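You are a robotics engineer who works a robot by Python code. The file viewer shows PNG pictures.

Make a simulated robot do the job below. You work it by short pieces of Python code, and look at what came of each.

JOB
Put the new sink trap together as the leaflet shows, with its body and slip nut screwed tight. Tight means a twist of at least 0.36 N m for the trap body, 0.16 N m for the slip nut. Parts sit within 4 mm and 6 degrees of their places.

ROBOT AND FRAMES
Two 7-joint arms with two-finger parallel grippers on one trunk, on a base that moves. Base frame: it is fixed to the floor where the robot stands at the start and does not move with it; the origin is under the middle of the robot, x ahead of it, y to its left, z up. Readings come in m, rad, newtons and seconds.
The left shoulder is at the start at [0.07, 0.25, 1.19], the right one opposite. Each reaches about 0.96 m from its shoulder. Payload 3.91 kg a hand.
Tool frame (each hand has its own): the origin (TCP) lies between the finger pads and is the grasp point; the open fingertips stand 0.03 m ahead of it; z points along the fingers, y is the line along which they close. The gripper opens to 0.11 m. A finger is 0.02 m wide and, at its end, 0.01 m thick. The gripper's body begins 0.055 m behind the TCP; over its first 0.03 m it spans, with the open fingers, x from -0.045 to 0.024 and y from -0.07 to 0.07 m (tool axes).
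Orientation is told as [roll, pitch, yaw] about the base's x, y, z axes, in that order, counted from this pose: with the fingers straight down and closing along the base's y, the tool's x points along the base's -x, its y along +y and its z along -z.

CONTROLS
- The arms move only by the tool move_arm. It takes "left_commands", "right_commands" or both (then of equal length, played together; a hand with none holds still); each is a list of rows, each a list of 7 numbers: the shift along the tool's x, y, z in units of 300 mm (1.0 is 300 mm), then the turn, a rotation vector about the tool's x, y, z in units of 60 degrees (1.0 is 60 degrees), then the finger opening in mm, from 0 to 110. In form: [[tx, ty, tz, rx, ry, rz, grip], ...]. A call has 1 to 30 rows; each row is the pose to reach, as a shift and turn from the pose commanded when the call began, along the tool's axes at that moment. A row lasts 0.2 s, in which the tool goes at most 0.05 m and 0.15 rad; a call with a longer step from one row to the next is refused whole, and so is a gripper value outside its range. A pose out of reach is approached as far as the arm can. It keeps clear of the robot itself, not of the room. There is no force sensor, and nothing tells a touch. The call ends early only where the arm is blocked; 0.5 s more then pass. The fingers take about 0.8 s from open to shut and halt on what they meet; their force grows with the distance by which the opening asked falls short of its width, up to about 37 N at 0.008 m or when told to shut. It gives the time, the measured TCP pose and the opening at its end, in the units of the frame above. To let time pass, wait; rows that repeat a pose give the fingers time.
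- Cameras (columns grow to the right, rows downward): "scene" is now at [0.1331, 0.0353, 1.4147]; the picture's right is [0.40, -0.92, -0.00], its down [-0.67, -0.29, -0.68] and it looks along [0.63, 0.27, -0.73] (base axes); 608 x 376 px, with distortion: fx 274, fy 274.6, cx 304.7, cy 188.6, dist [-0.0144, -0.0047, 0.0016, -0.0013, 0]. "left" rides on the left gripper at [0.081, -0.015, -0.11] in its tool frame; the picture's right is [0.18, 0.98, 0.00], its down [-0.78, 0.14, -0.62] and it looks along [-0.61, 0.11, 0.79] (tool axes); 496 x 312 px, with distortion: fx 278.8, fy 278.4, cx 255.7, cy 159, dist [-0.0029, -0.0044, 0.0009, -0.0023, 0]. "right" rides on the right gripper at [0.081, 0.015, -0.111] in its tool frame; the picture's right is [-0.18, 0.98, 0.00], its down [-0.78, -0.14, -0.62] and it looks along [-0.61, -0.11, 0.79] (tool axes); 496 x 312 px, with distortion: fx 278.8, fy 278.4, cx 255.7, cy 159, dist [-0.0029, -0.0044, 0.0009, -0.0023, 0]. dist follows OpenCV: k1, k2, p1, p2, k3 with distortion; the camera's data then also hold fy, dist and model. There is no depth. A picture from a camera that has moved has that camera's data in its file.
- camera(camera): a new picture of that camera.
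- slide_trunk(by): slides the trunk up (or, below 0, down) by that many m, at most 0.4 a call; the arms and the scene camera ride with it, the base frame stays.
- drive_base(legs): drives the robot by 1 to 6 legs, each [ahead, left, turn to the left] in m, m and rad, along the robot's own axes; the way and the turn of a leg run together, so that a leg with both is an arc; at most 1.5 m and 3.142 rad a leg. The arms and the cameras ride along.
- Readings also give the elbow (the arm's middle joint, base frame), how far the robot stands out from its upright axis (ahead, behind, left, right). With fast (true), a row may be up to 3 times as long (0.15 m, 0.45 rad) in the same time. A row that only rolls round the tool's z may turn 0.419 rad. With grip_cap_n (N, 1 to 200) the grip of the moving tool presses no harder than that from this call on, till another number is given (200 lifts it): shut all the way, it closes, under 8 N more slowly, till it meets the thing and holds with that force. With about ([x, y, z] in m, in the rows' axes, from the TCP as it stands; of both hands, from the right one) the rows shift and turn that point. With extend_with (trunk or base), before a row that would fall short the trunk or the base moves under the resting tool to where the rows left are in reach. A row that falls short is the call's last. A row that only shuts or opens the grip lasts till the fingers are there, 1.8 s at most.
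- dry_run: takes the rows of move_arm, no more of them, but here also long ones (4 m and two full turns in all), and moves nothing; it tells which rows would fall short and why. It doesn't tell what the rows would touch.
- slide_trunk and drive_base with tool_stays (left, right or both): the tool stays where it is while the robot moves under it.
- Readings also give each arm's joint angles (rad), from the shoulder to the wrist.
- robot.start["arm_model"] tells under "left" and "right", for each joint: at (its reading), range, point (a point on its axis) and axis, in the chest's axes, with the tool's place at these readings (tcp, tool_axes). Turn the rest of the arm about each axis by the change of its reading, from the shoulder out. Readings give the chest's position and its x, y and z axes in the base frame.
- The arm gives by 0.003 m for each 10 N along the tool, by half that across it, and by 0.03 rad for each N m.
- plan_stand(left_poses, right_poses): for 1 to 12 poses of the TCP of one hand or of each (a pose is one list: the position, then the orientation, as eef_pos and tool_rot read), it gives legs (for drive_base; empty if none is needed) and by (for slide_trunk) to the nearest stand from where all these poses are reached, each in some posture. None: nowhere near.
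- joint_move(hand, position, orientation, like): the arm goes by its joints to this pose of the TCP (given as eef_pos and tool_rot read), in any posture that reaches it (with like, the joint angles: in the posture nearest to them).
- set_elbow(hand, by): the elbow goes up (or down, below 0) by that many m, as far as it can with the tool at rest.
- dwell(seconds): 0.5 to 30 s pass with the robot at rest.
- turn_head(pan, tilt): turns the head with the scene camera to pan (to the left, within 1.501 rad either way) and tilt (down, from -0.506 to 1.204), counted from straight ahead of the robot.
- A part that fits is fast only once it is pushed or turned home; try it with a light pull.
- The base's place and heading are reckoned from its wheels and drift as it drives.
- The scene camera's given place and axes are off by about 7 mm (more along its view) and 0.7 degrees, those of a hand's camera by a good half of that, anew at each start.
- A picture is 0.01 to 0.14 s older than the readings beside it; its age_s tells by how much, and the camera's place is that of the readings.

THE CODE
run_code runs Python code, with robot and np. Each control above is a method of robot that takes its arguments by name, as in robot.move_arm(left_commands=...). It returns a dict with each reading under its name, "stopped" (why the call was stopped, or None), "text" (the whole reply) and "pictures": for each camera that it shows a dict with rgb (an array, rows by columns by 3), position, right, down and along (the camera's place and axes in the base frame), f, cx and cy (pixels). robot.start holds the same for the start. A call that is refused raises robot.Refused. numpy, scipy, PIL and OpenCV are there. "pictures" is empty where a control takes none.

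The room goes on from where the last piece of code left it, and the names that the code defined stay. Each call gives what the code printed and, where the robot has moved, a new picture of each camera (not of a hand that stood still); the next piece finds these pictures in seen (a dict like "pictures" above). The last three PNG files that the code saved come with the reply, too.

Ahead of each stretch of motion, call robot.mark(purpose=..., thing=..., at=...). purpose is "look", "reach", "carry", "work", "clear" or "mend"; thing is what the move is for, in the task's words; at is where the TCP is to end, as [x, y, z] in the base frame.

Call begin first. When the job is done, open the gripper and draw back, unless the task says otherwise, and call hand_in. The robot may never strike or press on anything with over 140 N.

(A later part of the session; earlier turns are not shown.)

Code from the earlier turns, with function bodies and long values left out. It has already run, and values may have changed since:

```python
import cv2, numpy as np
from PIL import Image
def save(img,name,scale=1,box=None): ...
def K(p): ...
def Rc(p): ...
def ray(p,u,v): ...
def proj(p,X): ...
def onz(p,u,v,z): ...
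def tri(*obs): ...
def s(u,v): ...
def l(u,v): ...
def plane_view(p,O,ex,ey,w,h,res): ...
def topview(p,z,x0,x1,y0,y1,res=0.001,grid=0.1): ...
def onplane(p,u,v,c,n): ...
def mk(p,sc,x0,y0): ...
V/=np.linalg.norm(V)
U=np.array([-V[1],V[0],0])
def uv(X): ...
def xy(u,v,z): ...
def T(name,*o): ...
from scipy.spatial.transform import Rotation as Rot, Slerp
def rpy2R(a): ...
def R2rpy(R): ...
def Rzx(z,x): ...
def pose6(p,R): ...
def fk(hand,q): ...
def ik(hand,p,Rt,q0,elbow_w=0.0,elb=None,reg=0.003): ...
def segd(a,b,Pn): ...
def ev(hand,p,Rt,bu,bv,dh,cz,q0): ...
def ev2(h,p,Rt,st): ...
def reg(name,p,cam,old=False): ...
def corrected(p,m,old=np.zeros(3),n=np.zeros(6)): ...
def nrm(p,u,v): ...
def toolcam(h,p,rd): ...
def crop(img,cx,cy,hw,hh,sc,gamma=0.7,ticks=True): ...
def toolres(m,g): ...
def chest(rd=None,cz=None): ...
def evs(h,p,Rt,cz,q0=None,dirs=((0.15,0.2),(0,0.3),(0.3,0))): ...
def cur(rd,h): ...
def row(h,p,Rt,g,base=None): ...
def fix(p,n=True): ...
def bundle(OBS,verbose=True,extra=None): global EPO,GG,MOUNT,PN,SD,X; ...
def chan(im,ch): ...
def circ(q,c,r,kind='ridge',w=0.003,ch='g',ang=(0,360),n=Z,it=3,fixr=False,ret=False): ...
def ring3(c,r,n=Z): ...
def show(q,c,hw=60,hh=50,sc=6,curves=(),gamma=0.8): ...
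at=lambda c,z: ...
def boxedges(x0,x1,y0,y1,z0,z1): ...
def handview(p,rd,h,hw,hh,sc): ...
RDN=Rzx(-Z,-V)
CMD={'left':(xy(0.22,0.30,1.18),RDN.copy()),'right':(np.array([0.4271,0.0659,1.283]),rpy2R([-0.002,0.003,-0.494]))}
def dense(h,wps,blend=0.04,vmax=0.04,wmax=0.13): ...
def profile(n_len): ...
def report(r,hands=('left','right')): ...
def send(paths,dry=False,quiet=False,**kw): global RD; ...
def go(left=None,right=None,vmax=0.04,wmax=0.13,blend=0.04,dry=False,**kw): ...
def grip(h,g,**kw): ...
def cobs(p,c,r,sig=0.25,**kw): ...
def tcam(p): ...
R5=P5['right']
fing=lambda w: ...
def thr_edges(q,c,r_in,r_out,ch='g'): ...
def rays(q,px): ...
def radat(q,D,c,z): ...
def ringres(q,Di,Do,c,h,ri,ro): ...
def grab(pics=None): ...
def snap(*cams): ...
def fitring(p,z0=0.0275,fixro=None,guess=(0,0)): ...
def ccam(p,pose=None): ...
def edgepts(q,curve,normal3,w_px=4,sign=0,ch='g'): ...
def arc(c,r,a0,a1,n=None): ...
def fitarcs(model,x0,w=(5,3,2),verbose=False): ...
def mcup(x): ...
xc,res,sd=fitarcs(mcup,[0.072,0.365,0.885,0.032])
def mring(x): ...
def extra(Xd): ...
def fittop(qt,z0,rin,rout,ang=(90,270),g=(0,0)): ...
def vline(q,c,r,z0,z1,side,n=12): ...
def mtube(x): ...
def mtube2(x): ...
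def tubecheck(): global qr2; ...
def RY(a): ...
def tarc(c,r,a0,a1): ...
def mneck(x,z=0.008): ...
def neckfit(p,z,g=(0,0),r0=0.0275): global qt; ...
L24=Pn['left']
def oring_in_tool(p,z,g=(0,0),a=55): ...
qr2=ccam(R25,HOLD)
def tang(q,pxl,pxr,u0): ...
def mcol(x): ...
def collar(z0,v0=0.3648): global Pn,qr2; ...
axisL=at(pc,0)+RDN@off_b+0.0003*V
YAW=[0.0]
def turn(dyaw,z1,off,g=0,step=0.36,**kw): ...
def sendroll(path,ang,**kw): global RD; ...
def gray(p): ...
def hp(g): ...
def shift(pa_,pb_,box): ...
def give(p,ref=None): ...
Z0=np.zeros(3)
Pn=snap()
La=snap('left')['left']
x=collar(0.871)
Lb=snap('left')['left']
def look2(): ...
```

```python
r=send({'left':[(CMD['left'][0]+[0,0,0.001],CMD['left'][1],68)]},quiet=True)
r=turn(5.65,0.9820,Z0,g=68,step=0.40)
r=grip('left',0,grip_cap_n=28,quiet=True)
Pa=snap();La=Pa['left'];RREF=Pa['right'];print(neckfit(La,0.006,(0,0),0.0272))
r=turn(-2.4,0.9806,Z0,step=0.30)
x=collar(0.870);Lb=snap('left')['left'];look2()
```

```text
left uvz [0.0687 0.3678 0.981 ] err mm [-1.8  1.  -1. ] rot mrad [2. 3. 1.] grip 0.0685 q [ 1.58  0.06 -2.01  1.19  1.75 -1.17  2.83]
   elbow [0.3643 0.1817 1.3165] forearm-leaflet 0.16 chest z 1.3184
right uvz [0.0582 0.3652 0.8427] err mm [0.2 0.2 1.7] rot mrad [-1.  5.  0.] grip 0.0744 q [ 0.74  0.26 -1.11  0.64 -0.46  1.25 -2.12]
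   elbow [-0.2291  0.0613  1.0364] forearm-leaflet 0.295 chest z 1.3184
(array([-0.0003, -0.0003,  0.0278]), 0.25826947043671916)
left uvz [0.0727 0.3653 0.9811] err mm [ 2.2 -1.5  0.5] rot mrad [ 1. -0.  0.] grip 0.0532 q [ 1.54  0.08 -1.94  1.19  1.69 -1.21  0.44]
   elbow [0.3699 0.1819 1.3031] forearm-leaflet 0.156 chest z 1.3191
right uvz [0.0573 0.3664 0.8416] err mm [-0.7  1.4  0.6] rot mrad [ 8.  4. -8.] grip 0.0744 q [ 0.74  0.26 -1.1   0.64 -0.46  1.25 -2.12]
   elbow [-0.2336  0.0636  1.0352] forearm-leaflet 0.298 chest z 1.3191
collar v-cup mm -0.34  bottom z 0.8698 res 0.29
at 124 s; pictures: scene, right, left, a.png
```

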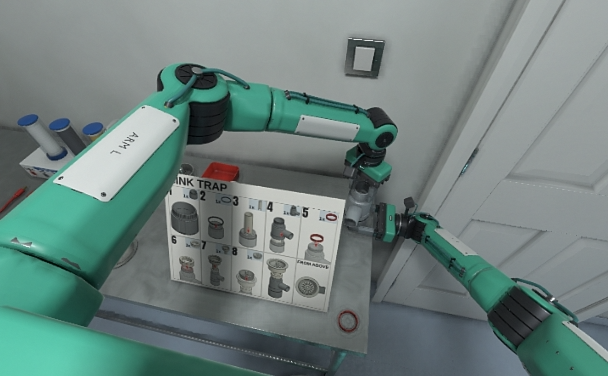

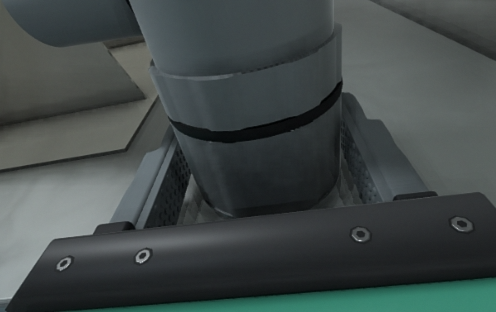

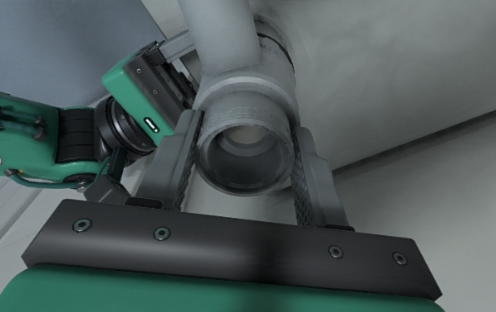

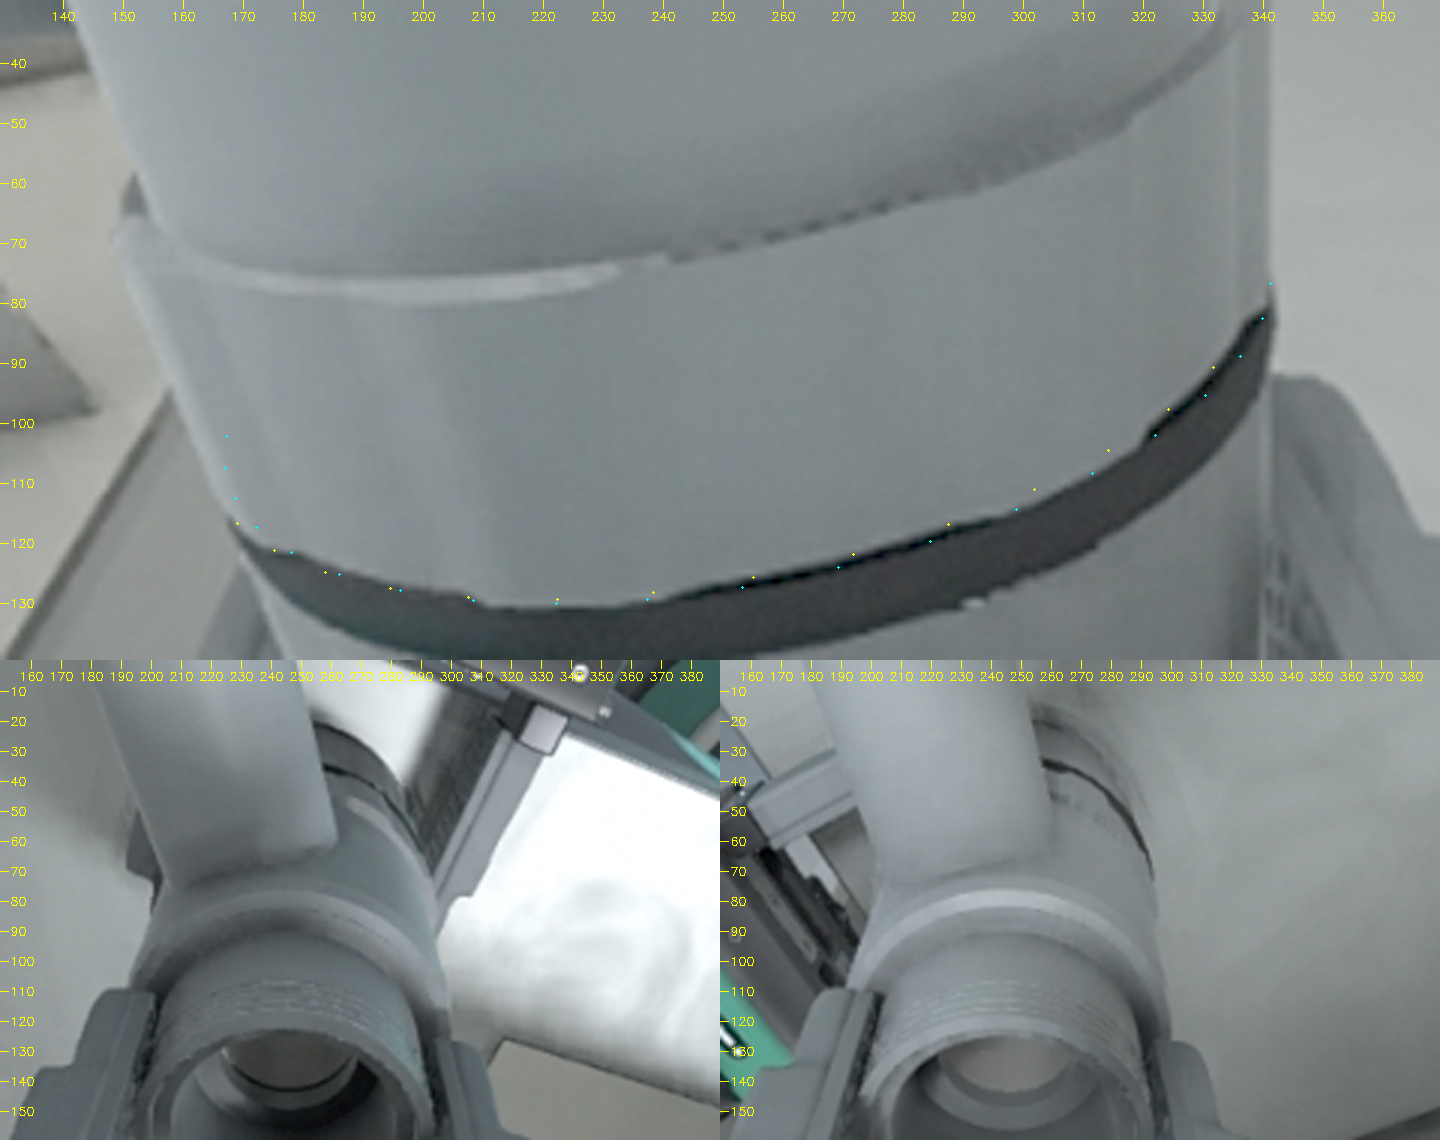

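```python
def yawerr(r):
    out=[]
    for h in ('left','right'):
        p,Rt=cur(r,h);out.append(Rot.from_matrix(Rt@CMD[h][1].T).as_rotvec()[2]*1e3)
    return np.array(out)
def creep(total,dz,step=0.15,lim=22,off=Z0):
    n=int(round(total/step))
    for i in range(n):
        Rt=RY(YAW[0]-step);p=at(axisL,CMD['left'][0][2]-dz/n)-Rt@off
        r=send({'left':[(p,Rt,0)]},quiet=True);YAW[0]-=step;e=yawerr(r);print(round(YAW[0],2),'give mrad',np.round(e,1),'grip',r['left_grip_width'],r['right_grip_width'],'z',r['left_eef_pos'][2])
        if e[0]-e[1]>lim or r['stopped']: break
    return r
r=turn(-0.5,0.9804,Z0,step=0.2)
x=collar(0.8696)
```

```text
left uvz [0.0712 0.3668 0.9811] err mm [ 0.7 -0.   0.7] rot mrad [3. 3. 2.] grip 0.0532 q [ 1.52  0.08 -1.91  1.19  1.65 -1.24 -0.06]
   elbow [0.3718 0.1819 1.2941] forearm-leaflet 0.154 chest z 1.3191
right uvz [0.057  0.3663 0.8417] err mm [-1.   1.3  0.7] rot mrad [ 5. 10. -3.] grip 0.0744 q [ 0.74  0.26 -1.1   0.63 -0.46  1.26 -2.12]
   elbow [-0.2284  0.0618  1.0365] forearm-leaflet 0.296 chest z 1.3191
collar v-cup mm 0.44  bottom z 0.8696 res 0.23
at 126 s; pictures: scene, right, left
```

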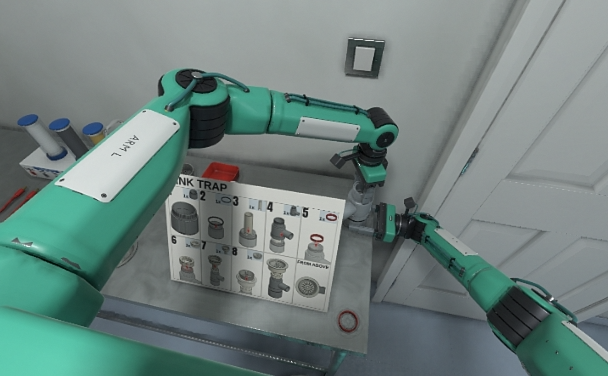

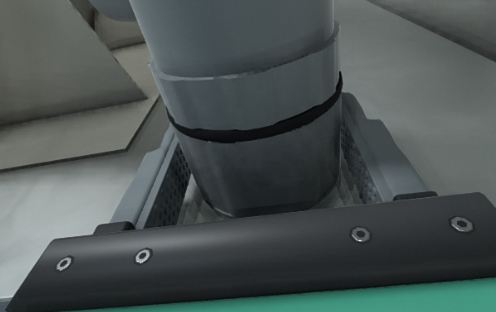

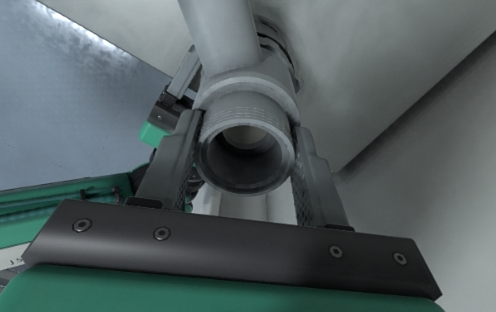

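```python
r=creep(1.4,0.0006,step=0.14,lim=30)
report(r)
x=collar(0.8692);Lb=snap('left')['left'];look2()
```

```text
-1.29 give mrad [-1.7 -4.1] grip 0.0532 0.0744 z 0.9809
-1.43 give mrad [ 4.3 -2.1] grip 0.0532 0.0744 z 0.9809
-1.57 give mrad [-4.7 -2.1] grip 0.0532 0.0744 z 0.9804
-1.71 give mrad [-2.7 -3.1] grip 0.0532 0.0744 z 0.9812
-1.85 give mrad [ 2.3 -1.1] grip 0.0532 0.0744 z 0.9812
-1.99 give mrad [ 6.3 -8.9] grip 0.0532 0.0744 z 0.9811
-2.13 give mrad [ 10.3 -11.1] grip 0.053 0.0744 z 0.9804
-2.27 give mrad [ 14.3 -12.9] grip 0.0525 0.0744 z 0.9804
-2.41 give mrad [ 16.3 -17.9] grip 0.0525 0.0744 z 0.9805
left uvz [0.0715 0.3674 0.9805] err mm [1.  0.6 0.6] rot mrad [ 5.  4. 16.] grip 0.0525 q [ 1.5   0.08 -1.88  1.18  1.63 -1.25 -1.31]
   elbow [0.3698 0.1788 1.2887] forearm-leaflet 0.152 chest z 1.3192
right uvz [0.0574 0.3655 0.8428] err mm [-0.6  0.5  1.8] rot mrad [ -2.   4. -18.] grip 0.0744 q [ 0.73  0.27 -1.1   0.65 -0.46  1.23 -2.13]
   elbow [-0.2328  0.0575  1.0356] forearm-leaflet 0.297 chest z 1.3192
collar v-cup mm -0.22  bottom z 0.8692 res 0.29
at 131 s; pictures: scene, right, left, a.png
```

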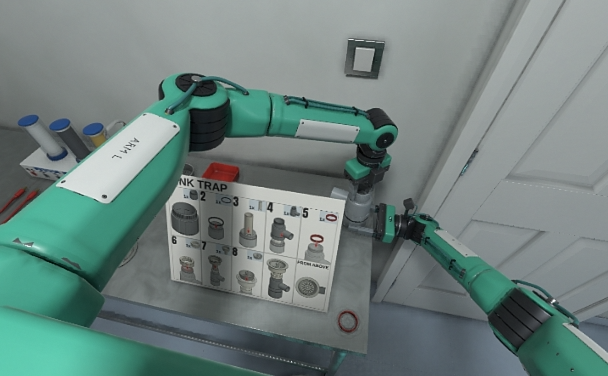

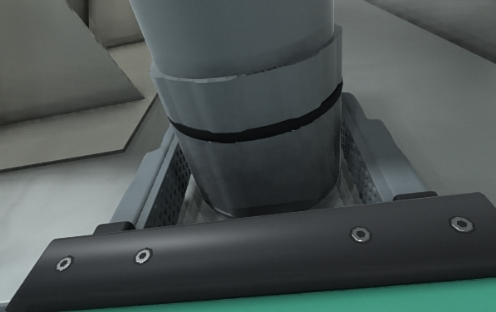

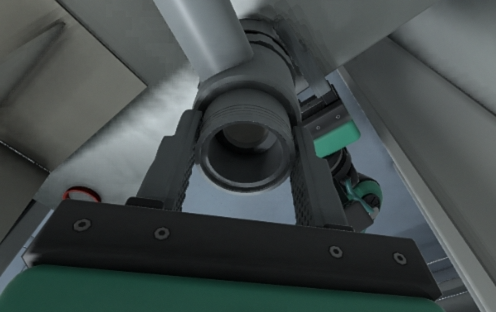

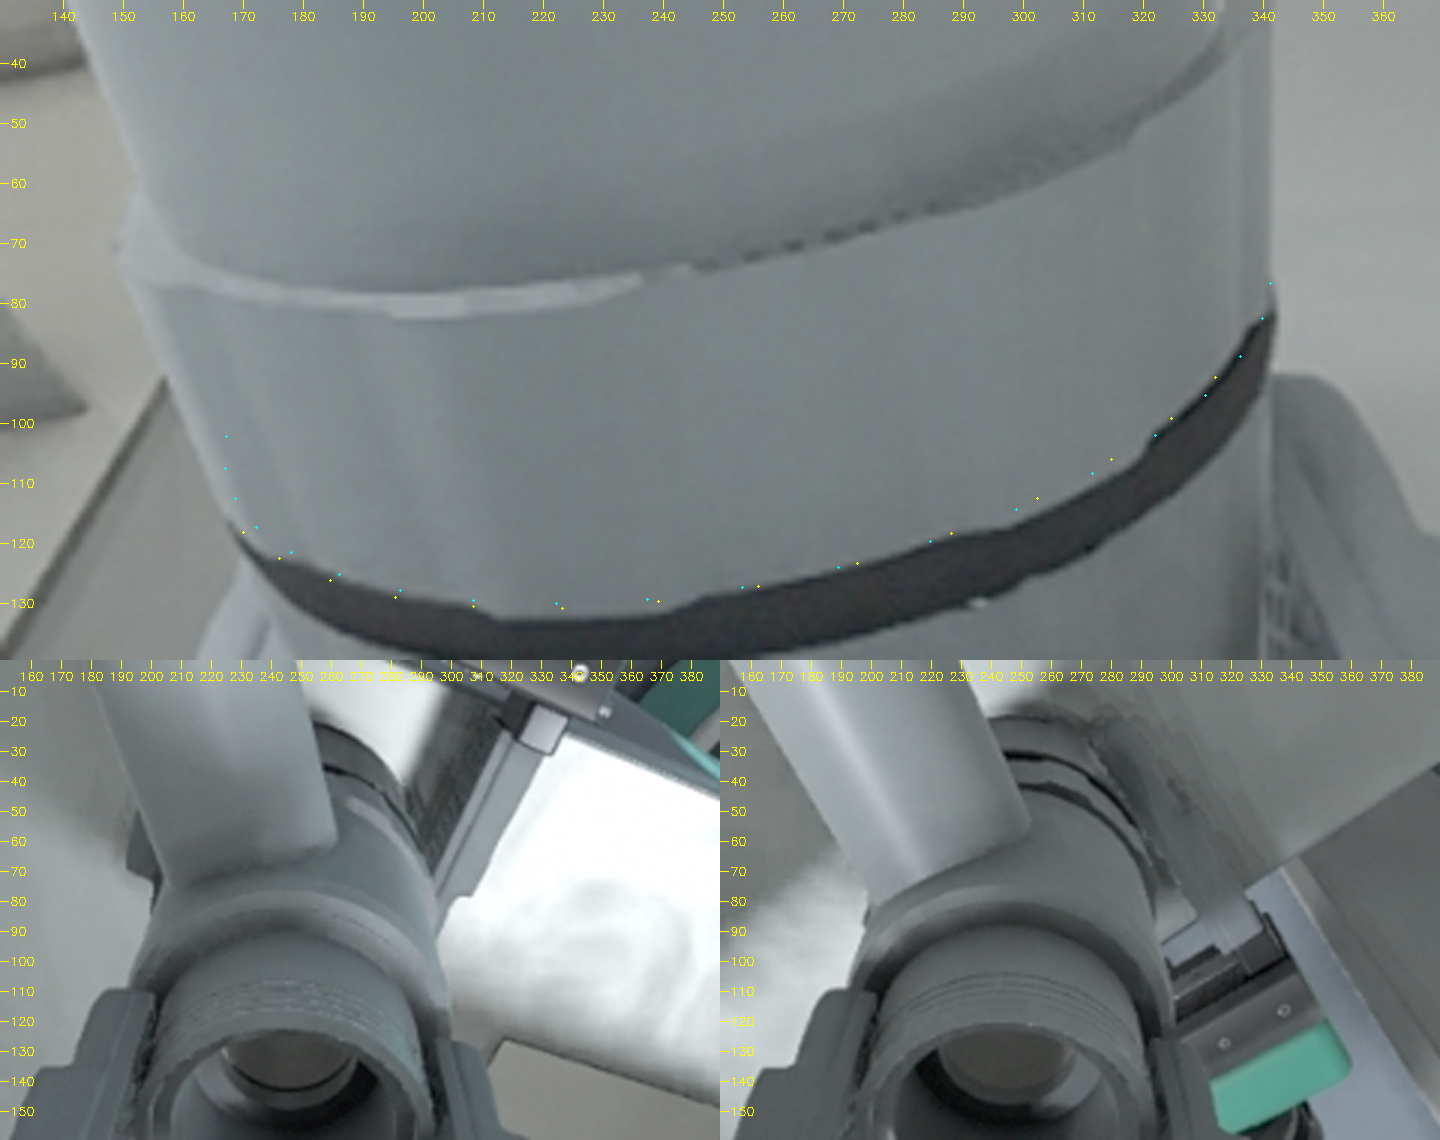

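```python
La=Lb
r=creep(0.12,0.0,step=0.12,lim=99)
x=collar(0.8692);Lb=snap('left')['left'];look2()
```

```text
-2.53 give mrad [ 15.3 -16.9] grip 0.0531 0.0744 z 0.9803
collar v-cup mm -0.27  bottom z 0.8693 res 0.17
at 131 s; pictures: scene, right, left, a.png
```

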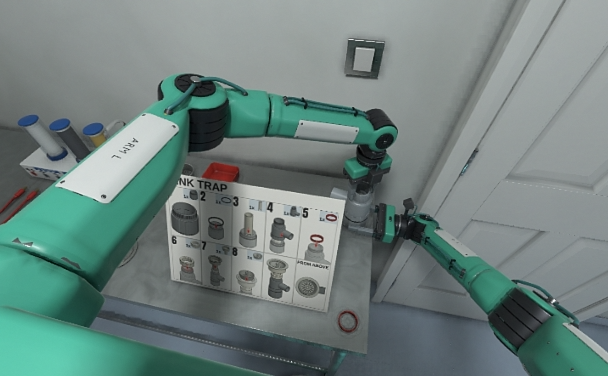

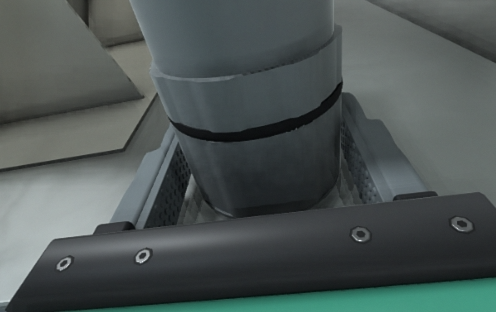

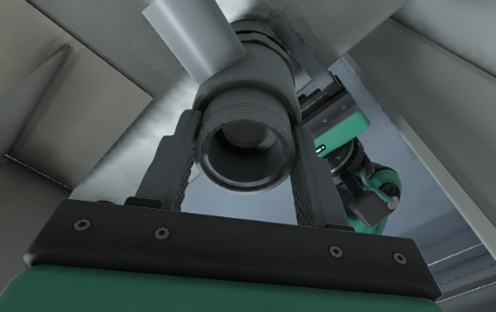

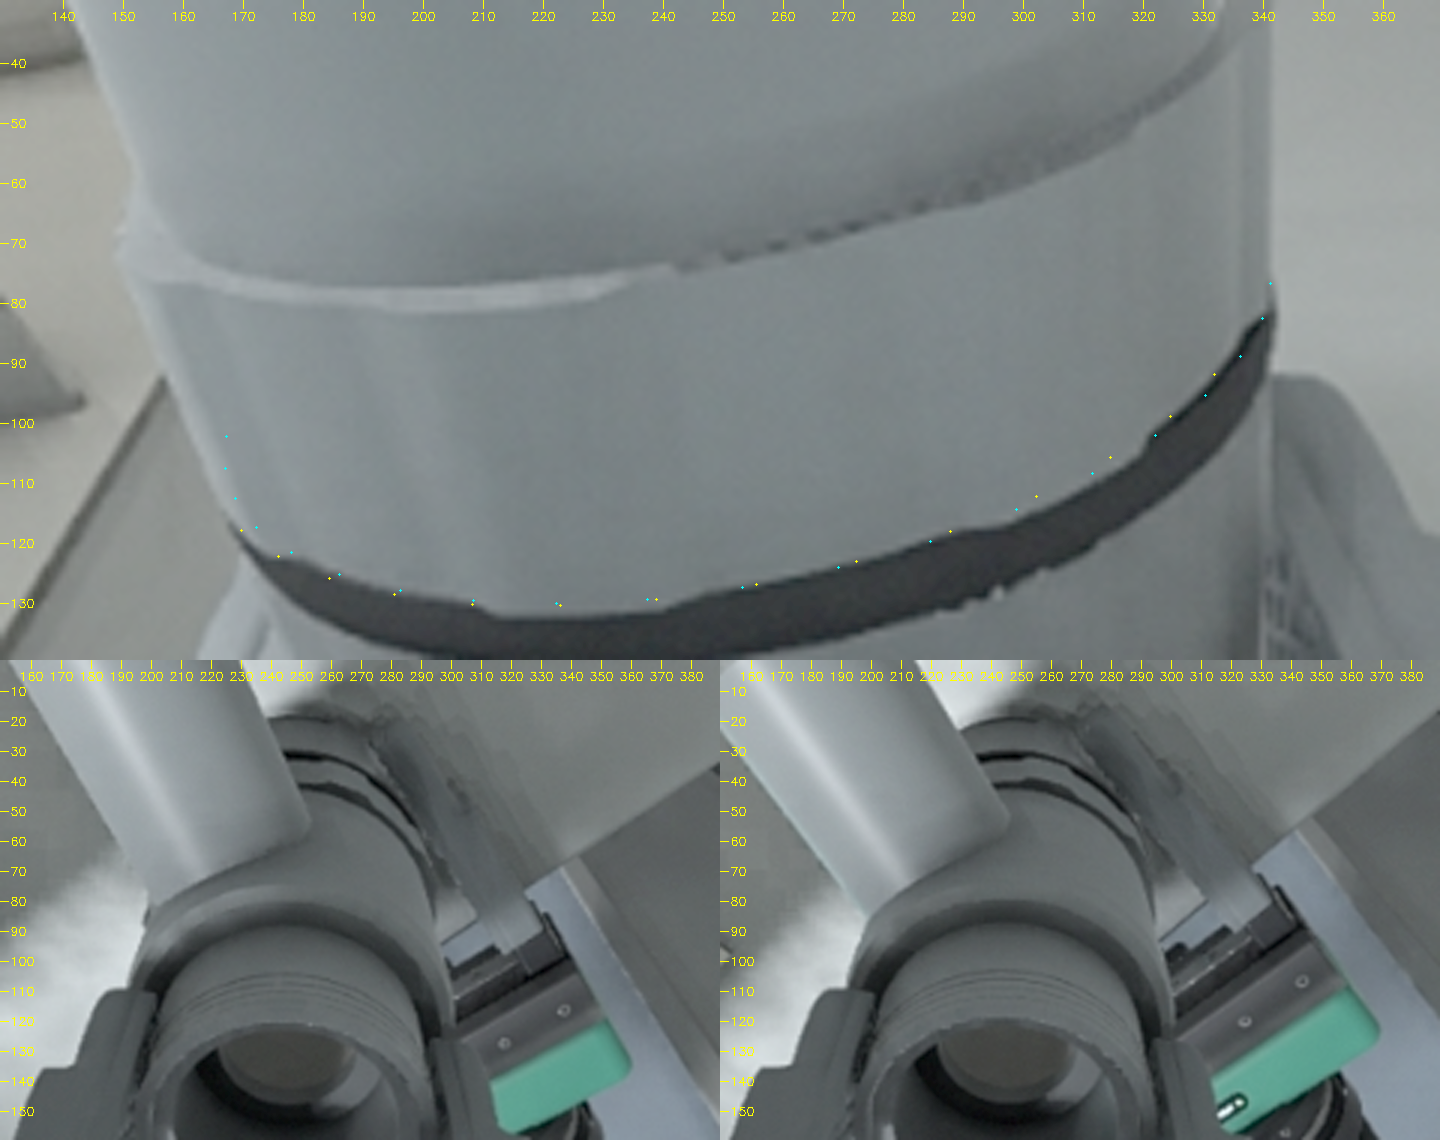

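```python
La=Lb;Ra=Pn['right']
Rt=RY(YAW[0]-0.08);r=send({'left':[(CMD['left'][0],CMD['left'][1],0),(CMD['left'][0],Rt,0)]},grip_cap_n=200,quiet=True);YAW[0]-=0.08;print(yawerr(r))
r=creep(0.10,0.0,step=0.10,lim=99)
x=collar(0.8692);Lb=snap('left')['left'];look2()
print('collar rib shift',shift(Ra,Pn['right'],(185,75,250,135)),'cup rib',shift(Ra,Pn['right'],(195,165,330,205)))
```

```text
[ 16.3361 -16.8691]
-2.71 give mrad [  3.1 -11.1] grip 0.0535 0.0744 z 0.9815
collar v-cup mm -0.22  bottom z 0.8692 res 0.19
collar rib shift (array([0.339 , 0.1377]), np.float32(0.9920254)) cup rib (array([0.0783, 0.1095]), np.float32(0.9796698))
at 133 s; pictures: scene, right, left, a.png
```

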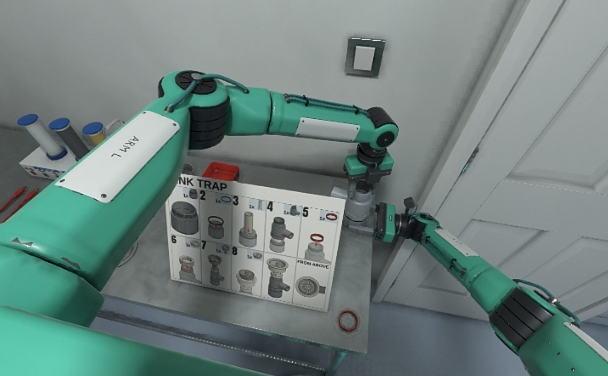

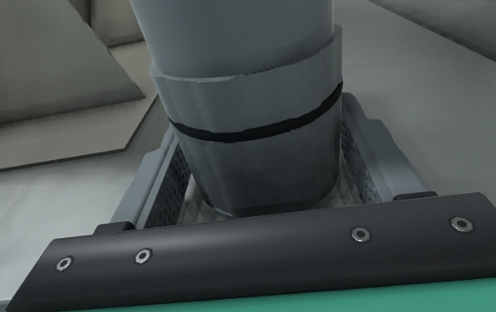

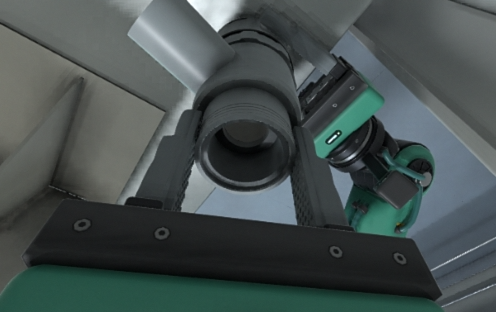

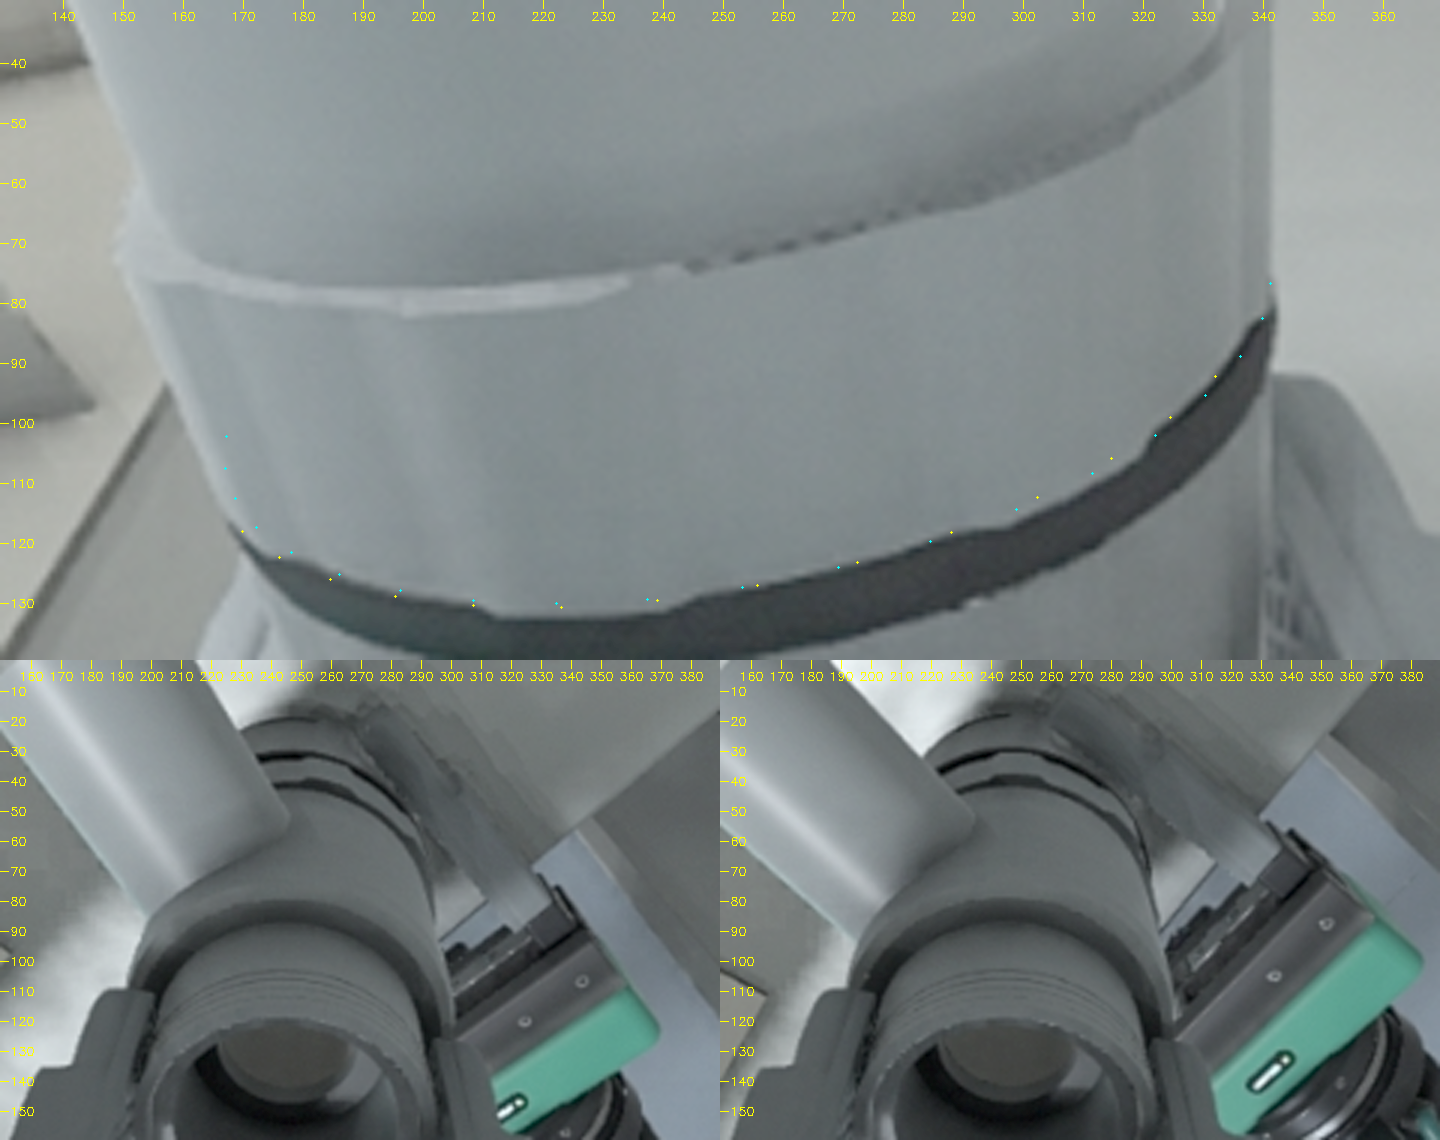

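```python
robot.mark(purpose="clear",thing="trap body",at=list(at(axisL,1.1)))
r=grip('left',70,quiet=True)
wpos=xy(0.0562,0.0695,0)
wl=[(at(axisL,1.04),RY(-2.55),70),(at(axisL,1.15),RY(-1.8),70),(xy(0.04,0.10,1.15),RY(-0.5),68),(at(wpos,1.03)-0.005*V,RDN,66),(at(wpos,0.91),RDN,66)]
go(left=wl,dry=True,wmax=0.145)
robot.mark(purpose="reach",thing="red washer",at=list(at(wpos,0.8545)))
r=go(left=wl,wmax=0.145,vmax=0.045);YAW[0]=0;report(r,['right'])
```

```text
DRY 24 rows: every row is in reach
left uvz [0.0555 0.0678 0.9113] err mm [-0.7 -1.7  1.3] rot mrad [3. 5. 3.] grip 0.0667 q [ 1.64 -0.05 -2.26  1.96  1.34 -0.91  2.05]
   elbow [0.3245 0.1812 1.3341] forearm-leaflet 0.148 chest z 1.3191
right uvz [0.0575 0.3641 0.8409] err mm [-0.5 -0.9 -0.1] rot mrad [-4. -1. -2.] grip 0.0744 q [ 0.74  0.26 -1.1   0.64 -0.47  1.25 -2.12]
   elbow [-0.2327  0.0601  1.0371] forearm-leaflet 0.297 chest z 1.3191
at 139 s; pictures: scene, right, left
```

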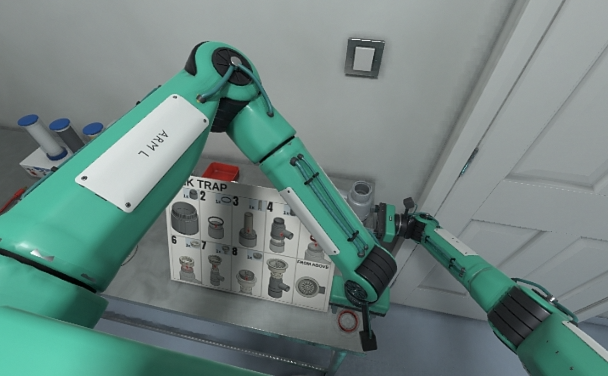

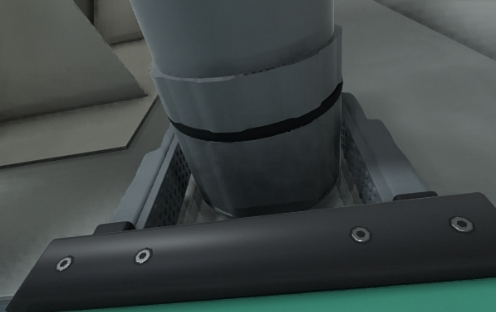

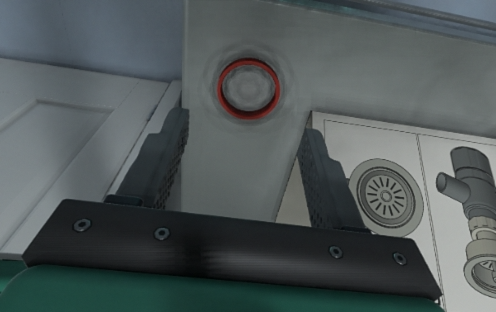

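```python
def washer(p,z,g=(0,0)):
    qt=tcam(p);o=[circ(qt,[g[0],g[1],z+d],0.0222,'ridge',ch='r',w=0.004) for d in (-0.003,0.003)]
    k=(0.02222-o[0][1])/(o[1][1]-o[0][1]);return o[0][0]+k*(o[1][0]-o[0][0])
Pn=grab();w0=washer(Pn['left'],0.083);print(w0,circ(tcam(Pn['left']),[0,0,0.083],0.0222,'ridge',ch='r',w=0.004))
```

```text
[0.0006 0.0005 0.0854] (array([0.0017, 0.0003, 0.083 ]), np.float64(0.02194246697723548), np.float64(4.848642283295998e-05), np.float64(1.0))
at 139 s; pictures: none, as the robot has not moved
```

```python
pw=at(wpos,0.8542)-0.001*V+0.0004*U
r=go(left=[(pw,RDN,58)],vmax=0.025)
Pn=snap('left');print(washer(Pn['left'],0.027))
for z in (0.025,0.027,0.029): print(circ(tcam(Pn['left']),[0,0,z],0.0222,'ridge',ch='r',w=0.004),circ(tcam(Pn['left']),[0,0,z],0.0238,'out-',ch='r',w=0.002,ang=(100,260))[1])
print('right-hand ref',circ(tcam(R5),[0,0,0.0245],0.0222,'ridge',ch='r',w=0.004),circ(tcam(R5),[0,0,0.0245],0.0238,'out-',ch='r',w=0.002,ang=(100,260))[1])
```

```text
left uvz [0.0552 0.0683 0.8538] err mm [-1.4 -0.2 -0.4] rot mrad [4. 3. 3.] grip 0.0589 q [ 1.47 -0.02 -2.26  1.86  1.22 -0.96  2.02]
   elbow [0.3316 0.1809 1.267 ] forearm-leaflet 0.119 chest z 1.3195
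[0.0005 0.0013 0.0286]
(array([0.0028, 0.0009, 0.025 ]), np.float64(0.0216499850151295), np.float64(0.00010444630352561199), np.float64(1.0)) 0.02295275704601276
(array([0.0015, 0.0011, 0.027 ]), np.float64(0.021968207241342803), np.float64(0.00011557256473875357), np.float64(1.0)) 0.023279096673975957
(array([0.0002, 0.0013, 0.029 ]), np.float64(0.022284019266850034), np.float64(0.00011557306189327425), np.float64(1.0)) 0.023599863650285238
right-hand ref (array([ 0.0002, -0.0004,  0.0245]), np.float64(0.022450755977860042), np.float64(0.0001049777619981547), np.float64(1.0)) 0.02405418984339348
at 140 s; pictures: scene, right, left
```

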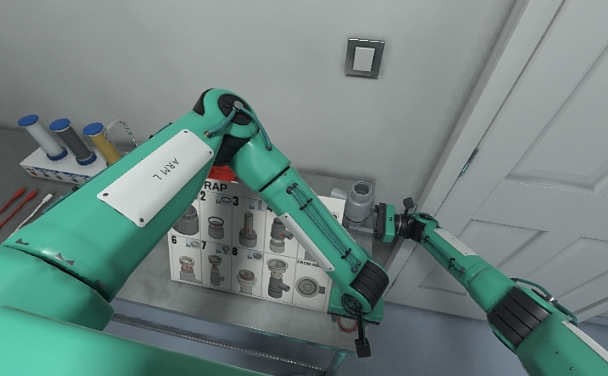

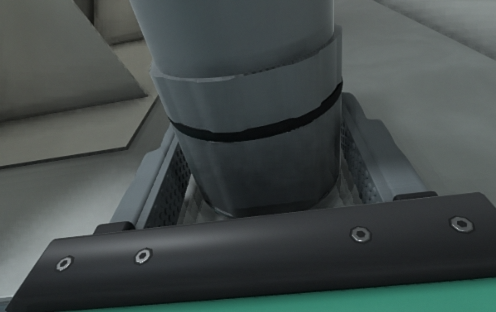

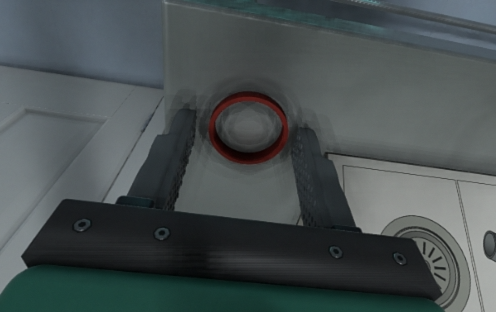

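```python
pw=at(pw,0.8518)+0.001*U-0.0004*V
r=send({'left':[(pw,RDN,58)]},quiet=True)
r=grip('left',0,grip_cap_n=15)
Pn=snap('left');w1=washer(Pn['left'],0.027);print(w1)
Image.fromarray(show(tcam(Pn['left']),w1,65,55,10,[ring3(w1,0.0238)]+fing(0.0475),gamma=0.6)).save('a.png')
```

```text
left uvz [0.0569 0.0681 0.8516] err mm [-0.7 -0.  -0.2] rot mrad [ 4. -0.  0.] grip 0.046 q [ 1.46 -0.02 -2.26  1.86  1.21 -0.96  2.02]
   elbow [0.3343 0.1803 1.264 ] forearm-leaflet 0.118 chest z 1.3195
[0.0013 0.0001 0.0259]
at 142 s; pictures: scene, right, left, a.png
```

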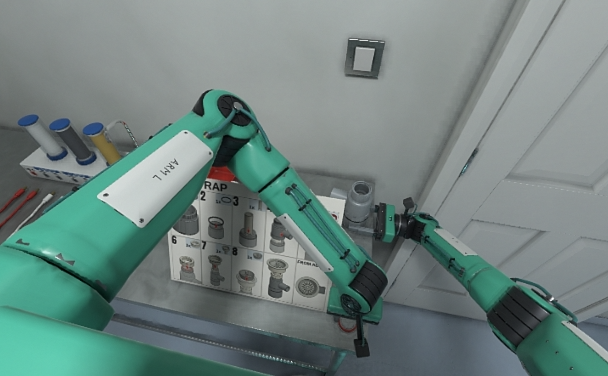

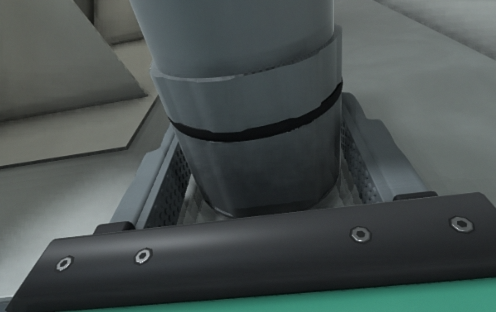

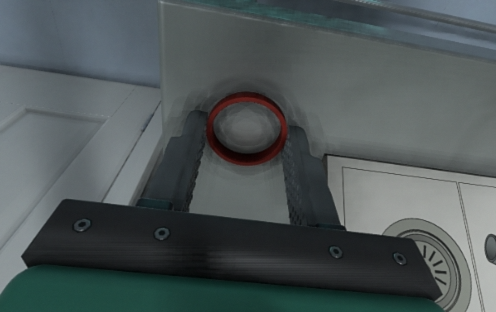

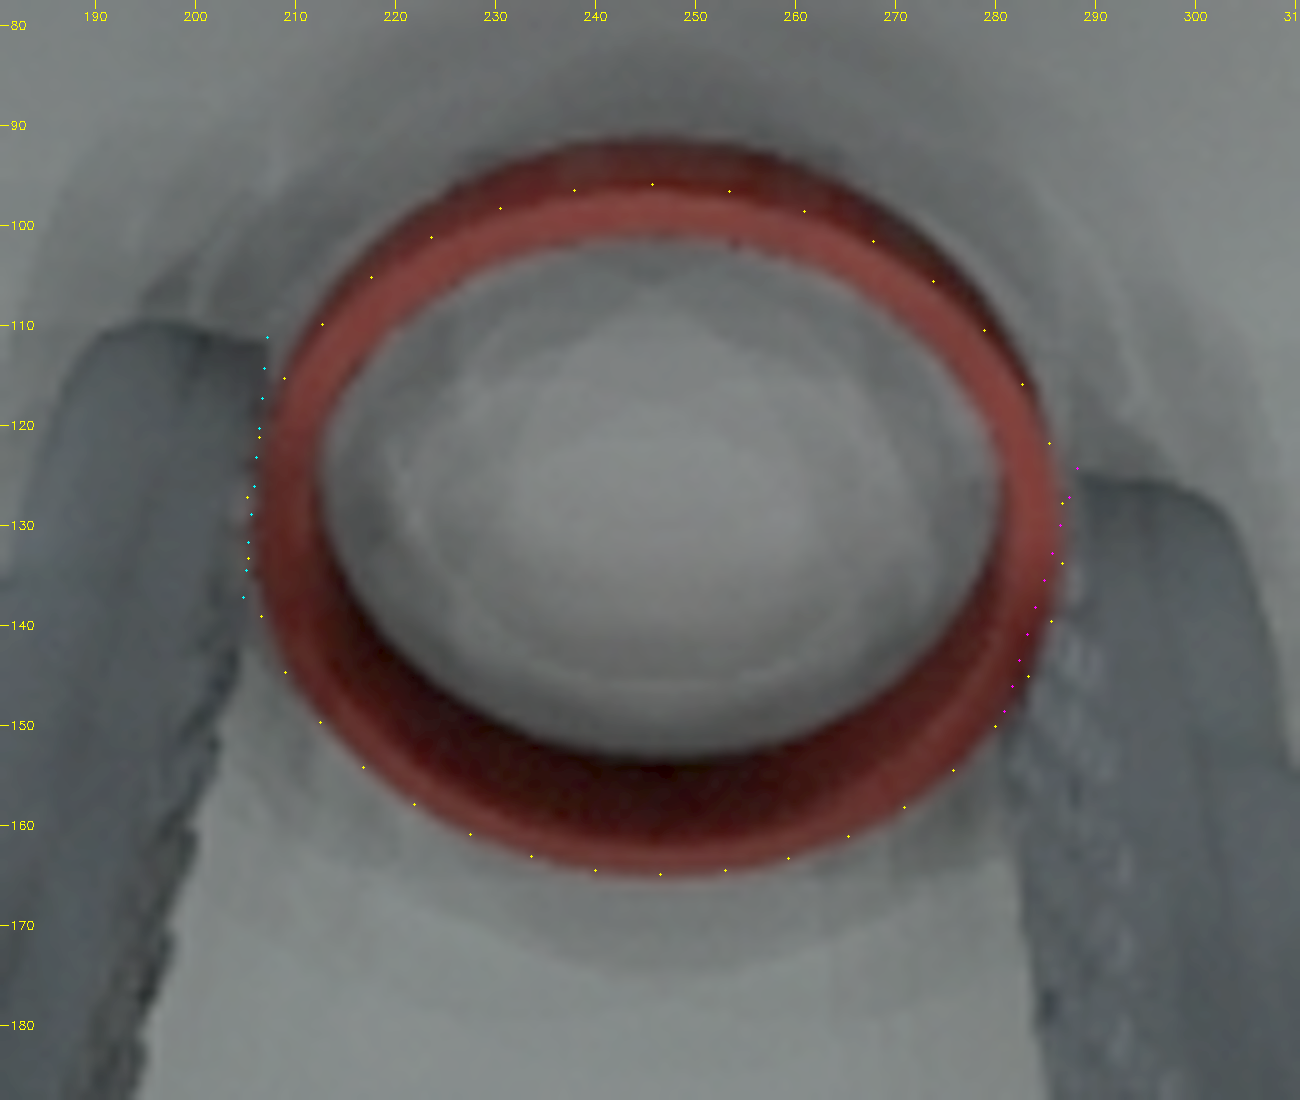

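```python
pa=at(axisL,0)+0.0010*V+0.0003*U
wl=[(at(pw,1.02)-0.005*V,RDN,0),(xy(0.04,0.10,1.15),),(at(pa,1.15),),(at(pa,1.014),)]
robot.mark(purpose="carry",thing="red washer",at=list(at(pa,1.004)))
r=go(left=wl,vmax=0.042)
Pn=snap('left');Lw=Pn['left'];w1=washer(Lw,0.026);print(w1)
c=np.array([0.001,0,0.040])
Image.fromarray(show(tcam(Lw),[0,0,0.034],60,55,11,[ring3(c,0.0272),ring3(c,0.0245),ring3(c+[0,0,0.004],0.021)],gamma=0.6)).save('a.png')
```

```text
left uvz [0.0675 0.3645 1.0118] err mm [-3.3 -3.3 -2.2] rot mrad [ 2. -0.  0.] grip 0.046 q [ 1.61  0.08 -1.95  1.23  1.74 -1.23  1.1 ]
   elbow [0.3726 0.1816 1.3267] forearm-leaflet 0.179 chest z 1.3169
[0.0014 0.0002 0.0258]
at 146 s; pictures: scene, right, left, a.png
```

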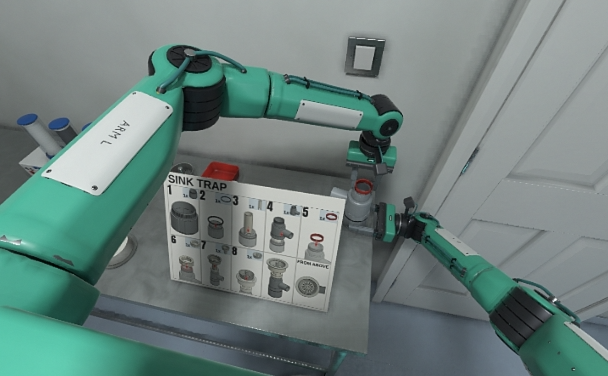

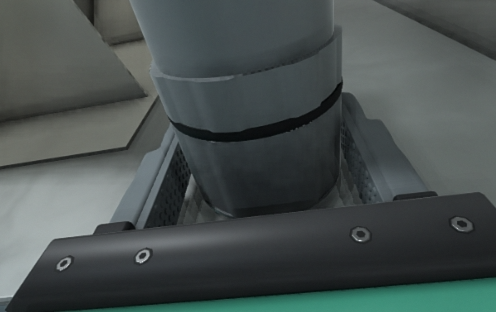

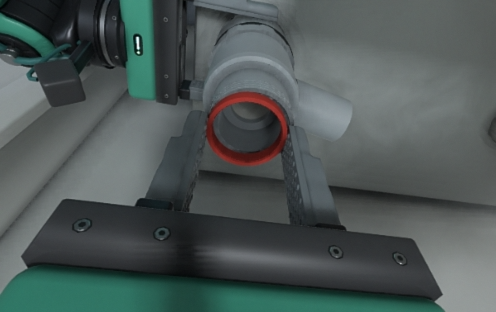

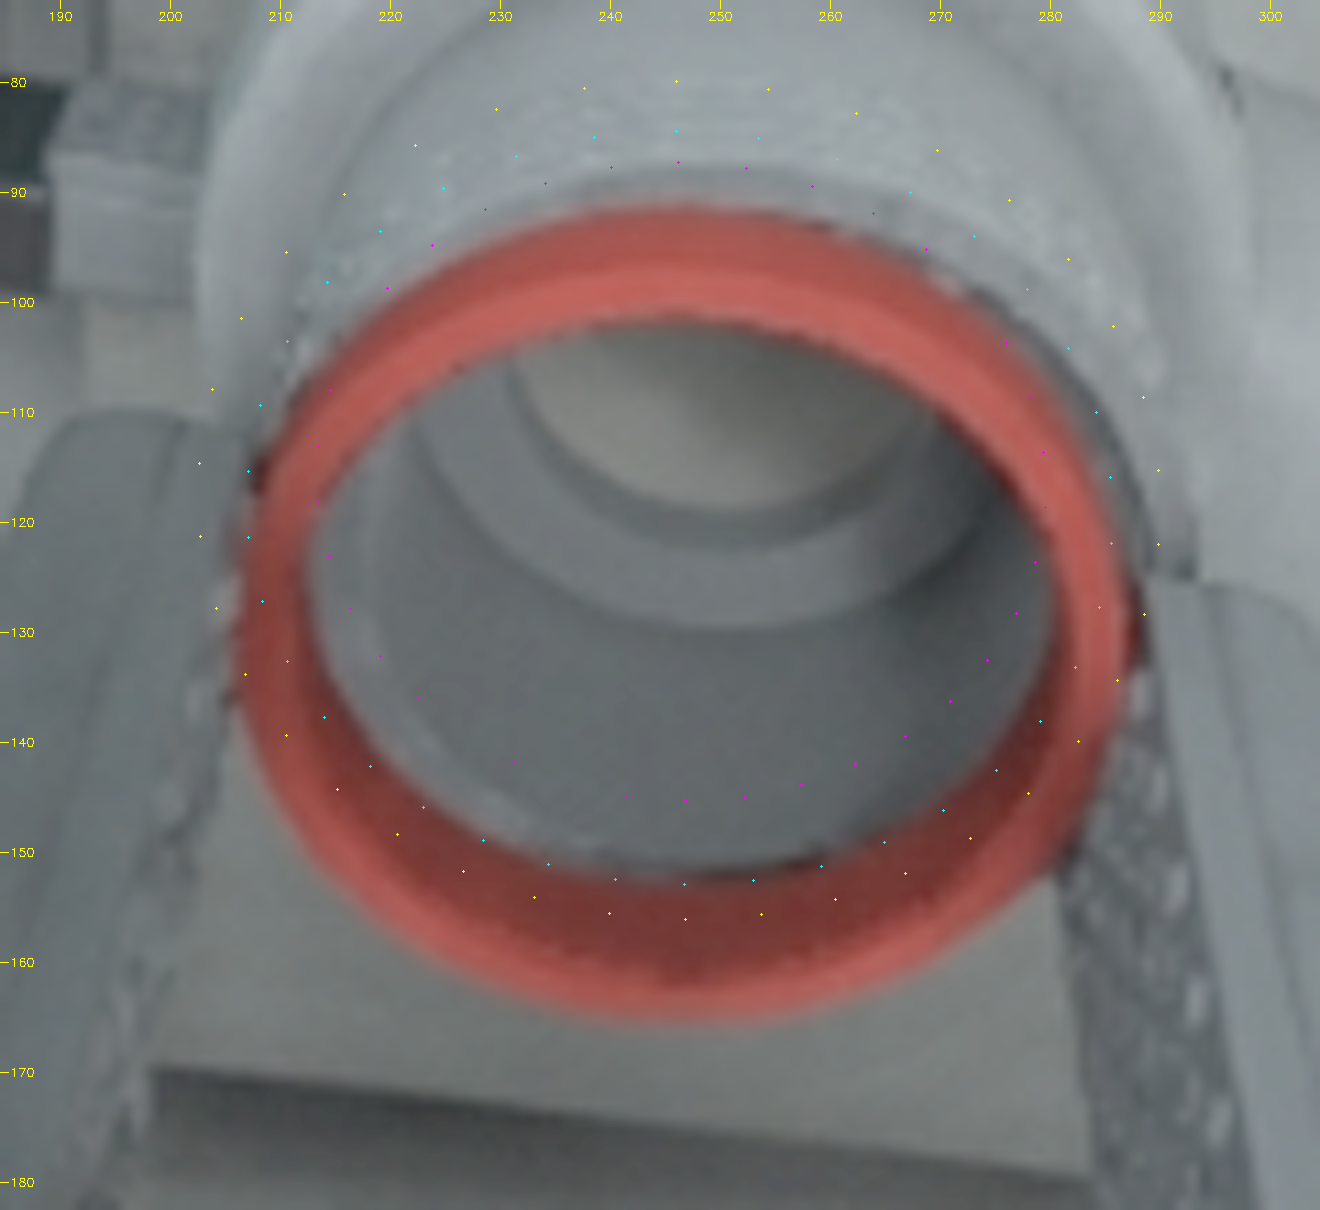

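```python
qt0=tcam(L24);c0=np.array([0.0012,0.0001,0.0052])
def cal(r0,dz0,a0,a1,sg=0):
    x,res,sd=fitarcs(lambda x:[(qt0,*tarc(c0+[0,0,x[1]],x[0],a0,a1),sg)],[r0,dz0],w=(4,3,2));print('cal',x,res,sd);return x
B_step=cal(0.021,0.032,125,235,1);B_hole=cal(0.015,0.032,115,245,-1);B_base=cal(0.027,0.028,-50,50,1);B_bar=cal(0.034,0.028,-50,50,-1);B_bore=cal(0.021,0.004,-50,50,1)
def mbody(qt,x,rim=True):
    c=np.array(x[:3]);m=[(qt,*tarc(c+[0,0,B_step[1]],B_step[0],130,230),0),(qt,*tarc(c+[0,0,B_hole[1]],B_hole[0],120,240),0),(qt,*tarc(c+[0,0,B_base[1]],B_base[0],-50,50),0),(qt,*tarc(c+[0,0,B_bar[1]],B_bar[0],-50,50),0)]
    if rim: m.append((qt,*tarc(c,0.0271,-40,60),0))
    return m
qt=tcam(Lw);xb,res,sd=fitarcs(lambda x:mbody(qt,x),[-0.002,0.0025,0.038],w=(3,2,1.5));print(xb,res,sd)
Image.fromarray(np.hstack([show(qt0,[0,0,0.025],60,75,6,[m[1] for m in mbody(qt0,c0)],gamma=0.6),show(qt,[0,0,0.05],60,75,6,[m[1] for m in mbody(qt,xb)],gamma=1.0)])).save('a.png')
```

```text
cal [0.0202 0.0302] 0.19004356720161605 [0.0004 0.0007]
cal [0.0148 0.0313] 0.021018642563646585 [0.0003 0.0005]
cal [0.0274 0.0306] 0.14480516283853623 [0.0005 0.0013]
cal [0.0344 0.0329] 0.17257006082014867 [0.0002 0.0007]
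cal [0.0208 0.0038] 0.18108030625249005 [0.0002 0.0005]
[-0.002   0.0029  0.0381] 0.10691550664891039 [0.0001 0.0001 0.0003]
at 146 s; pictures: a.png
```

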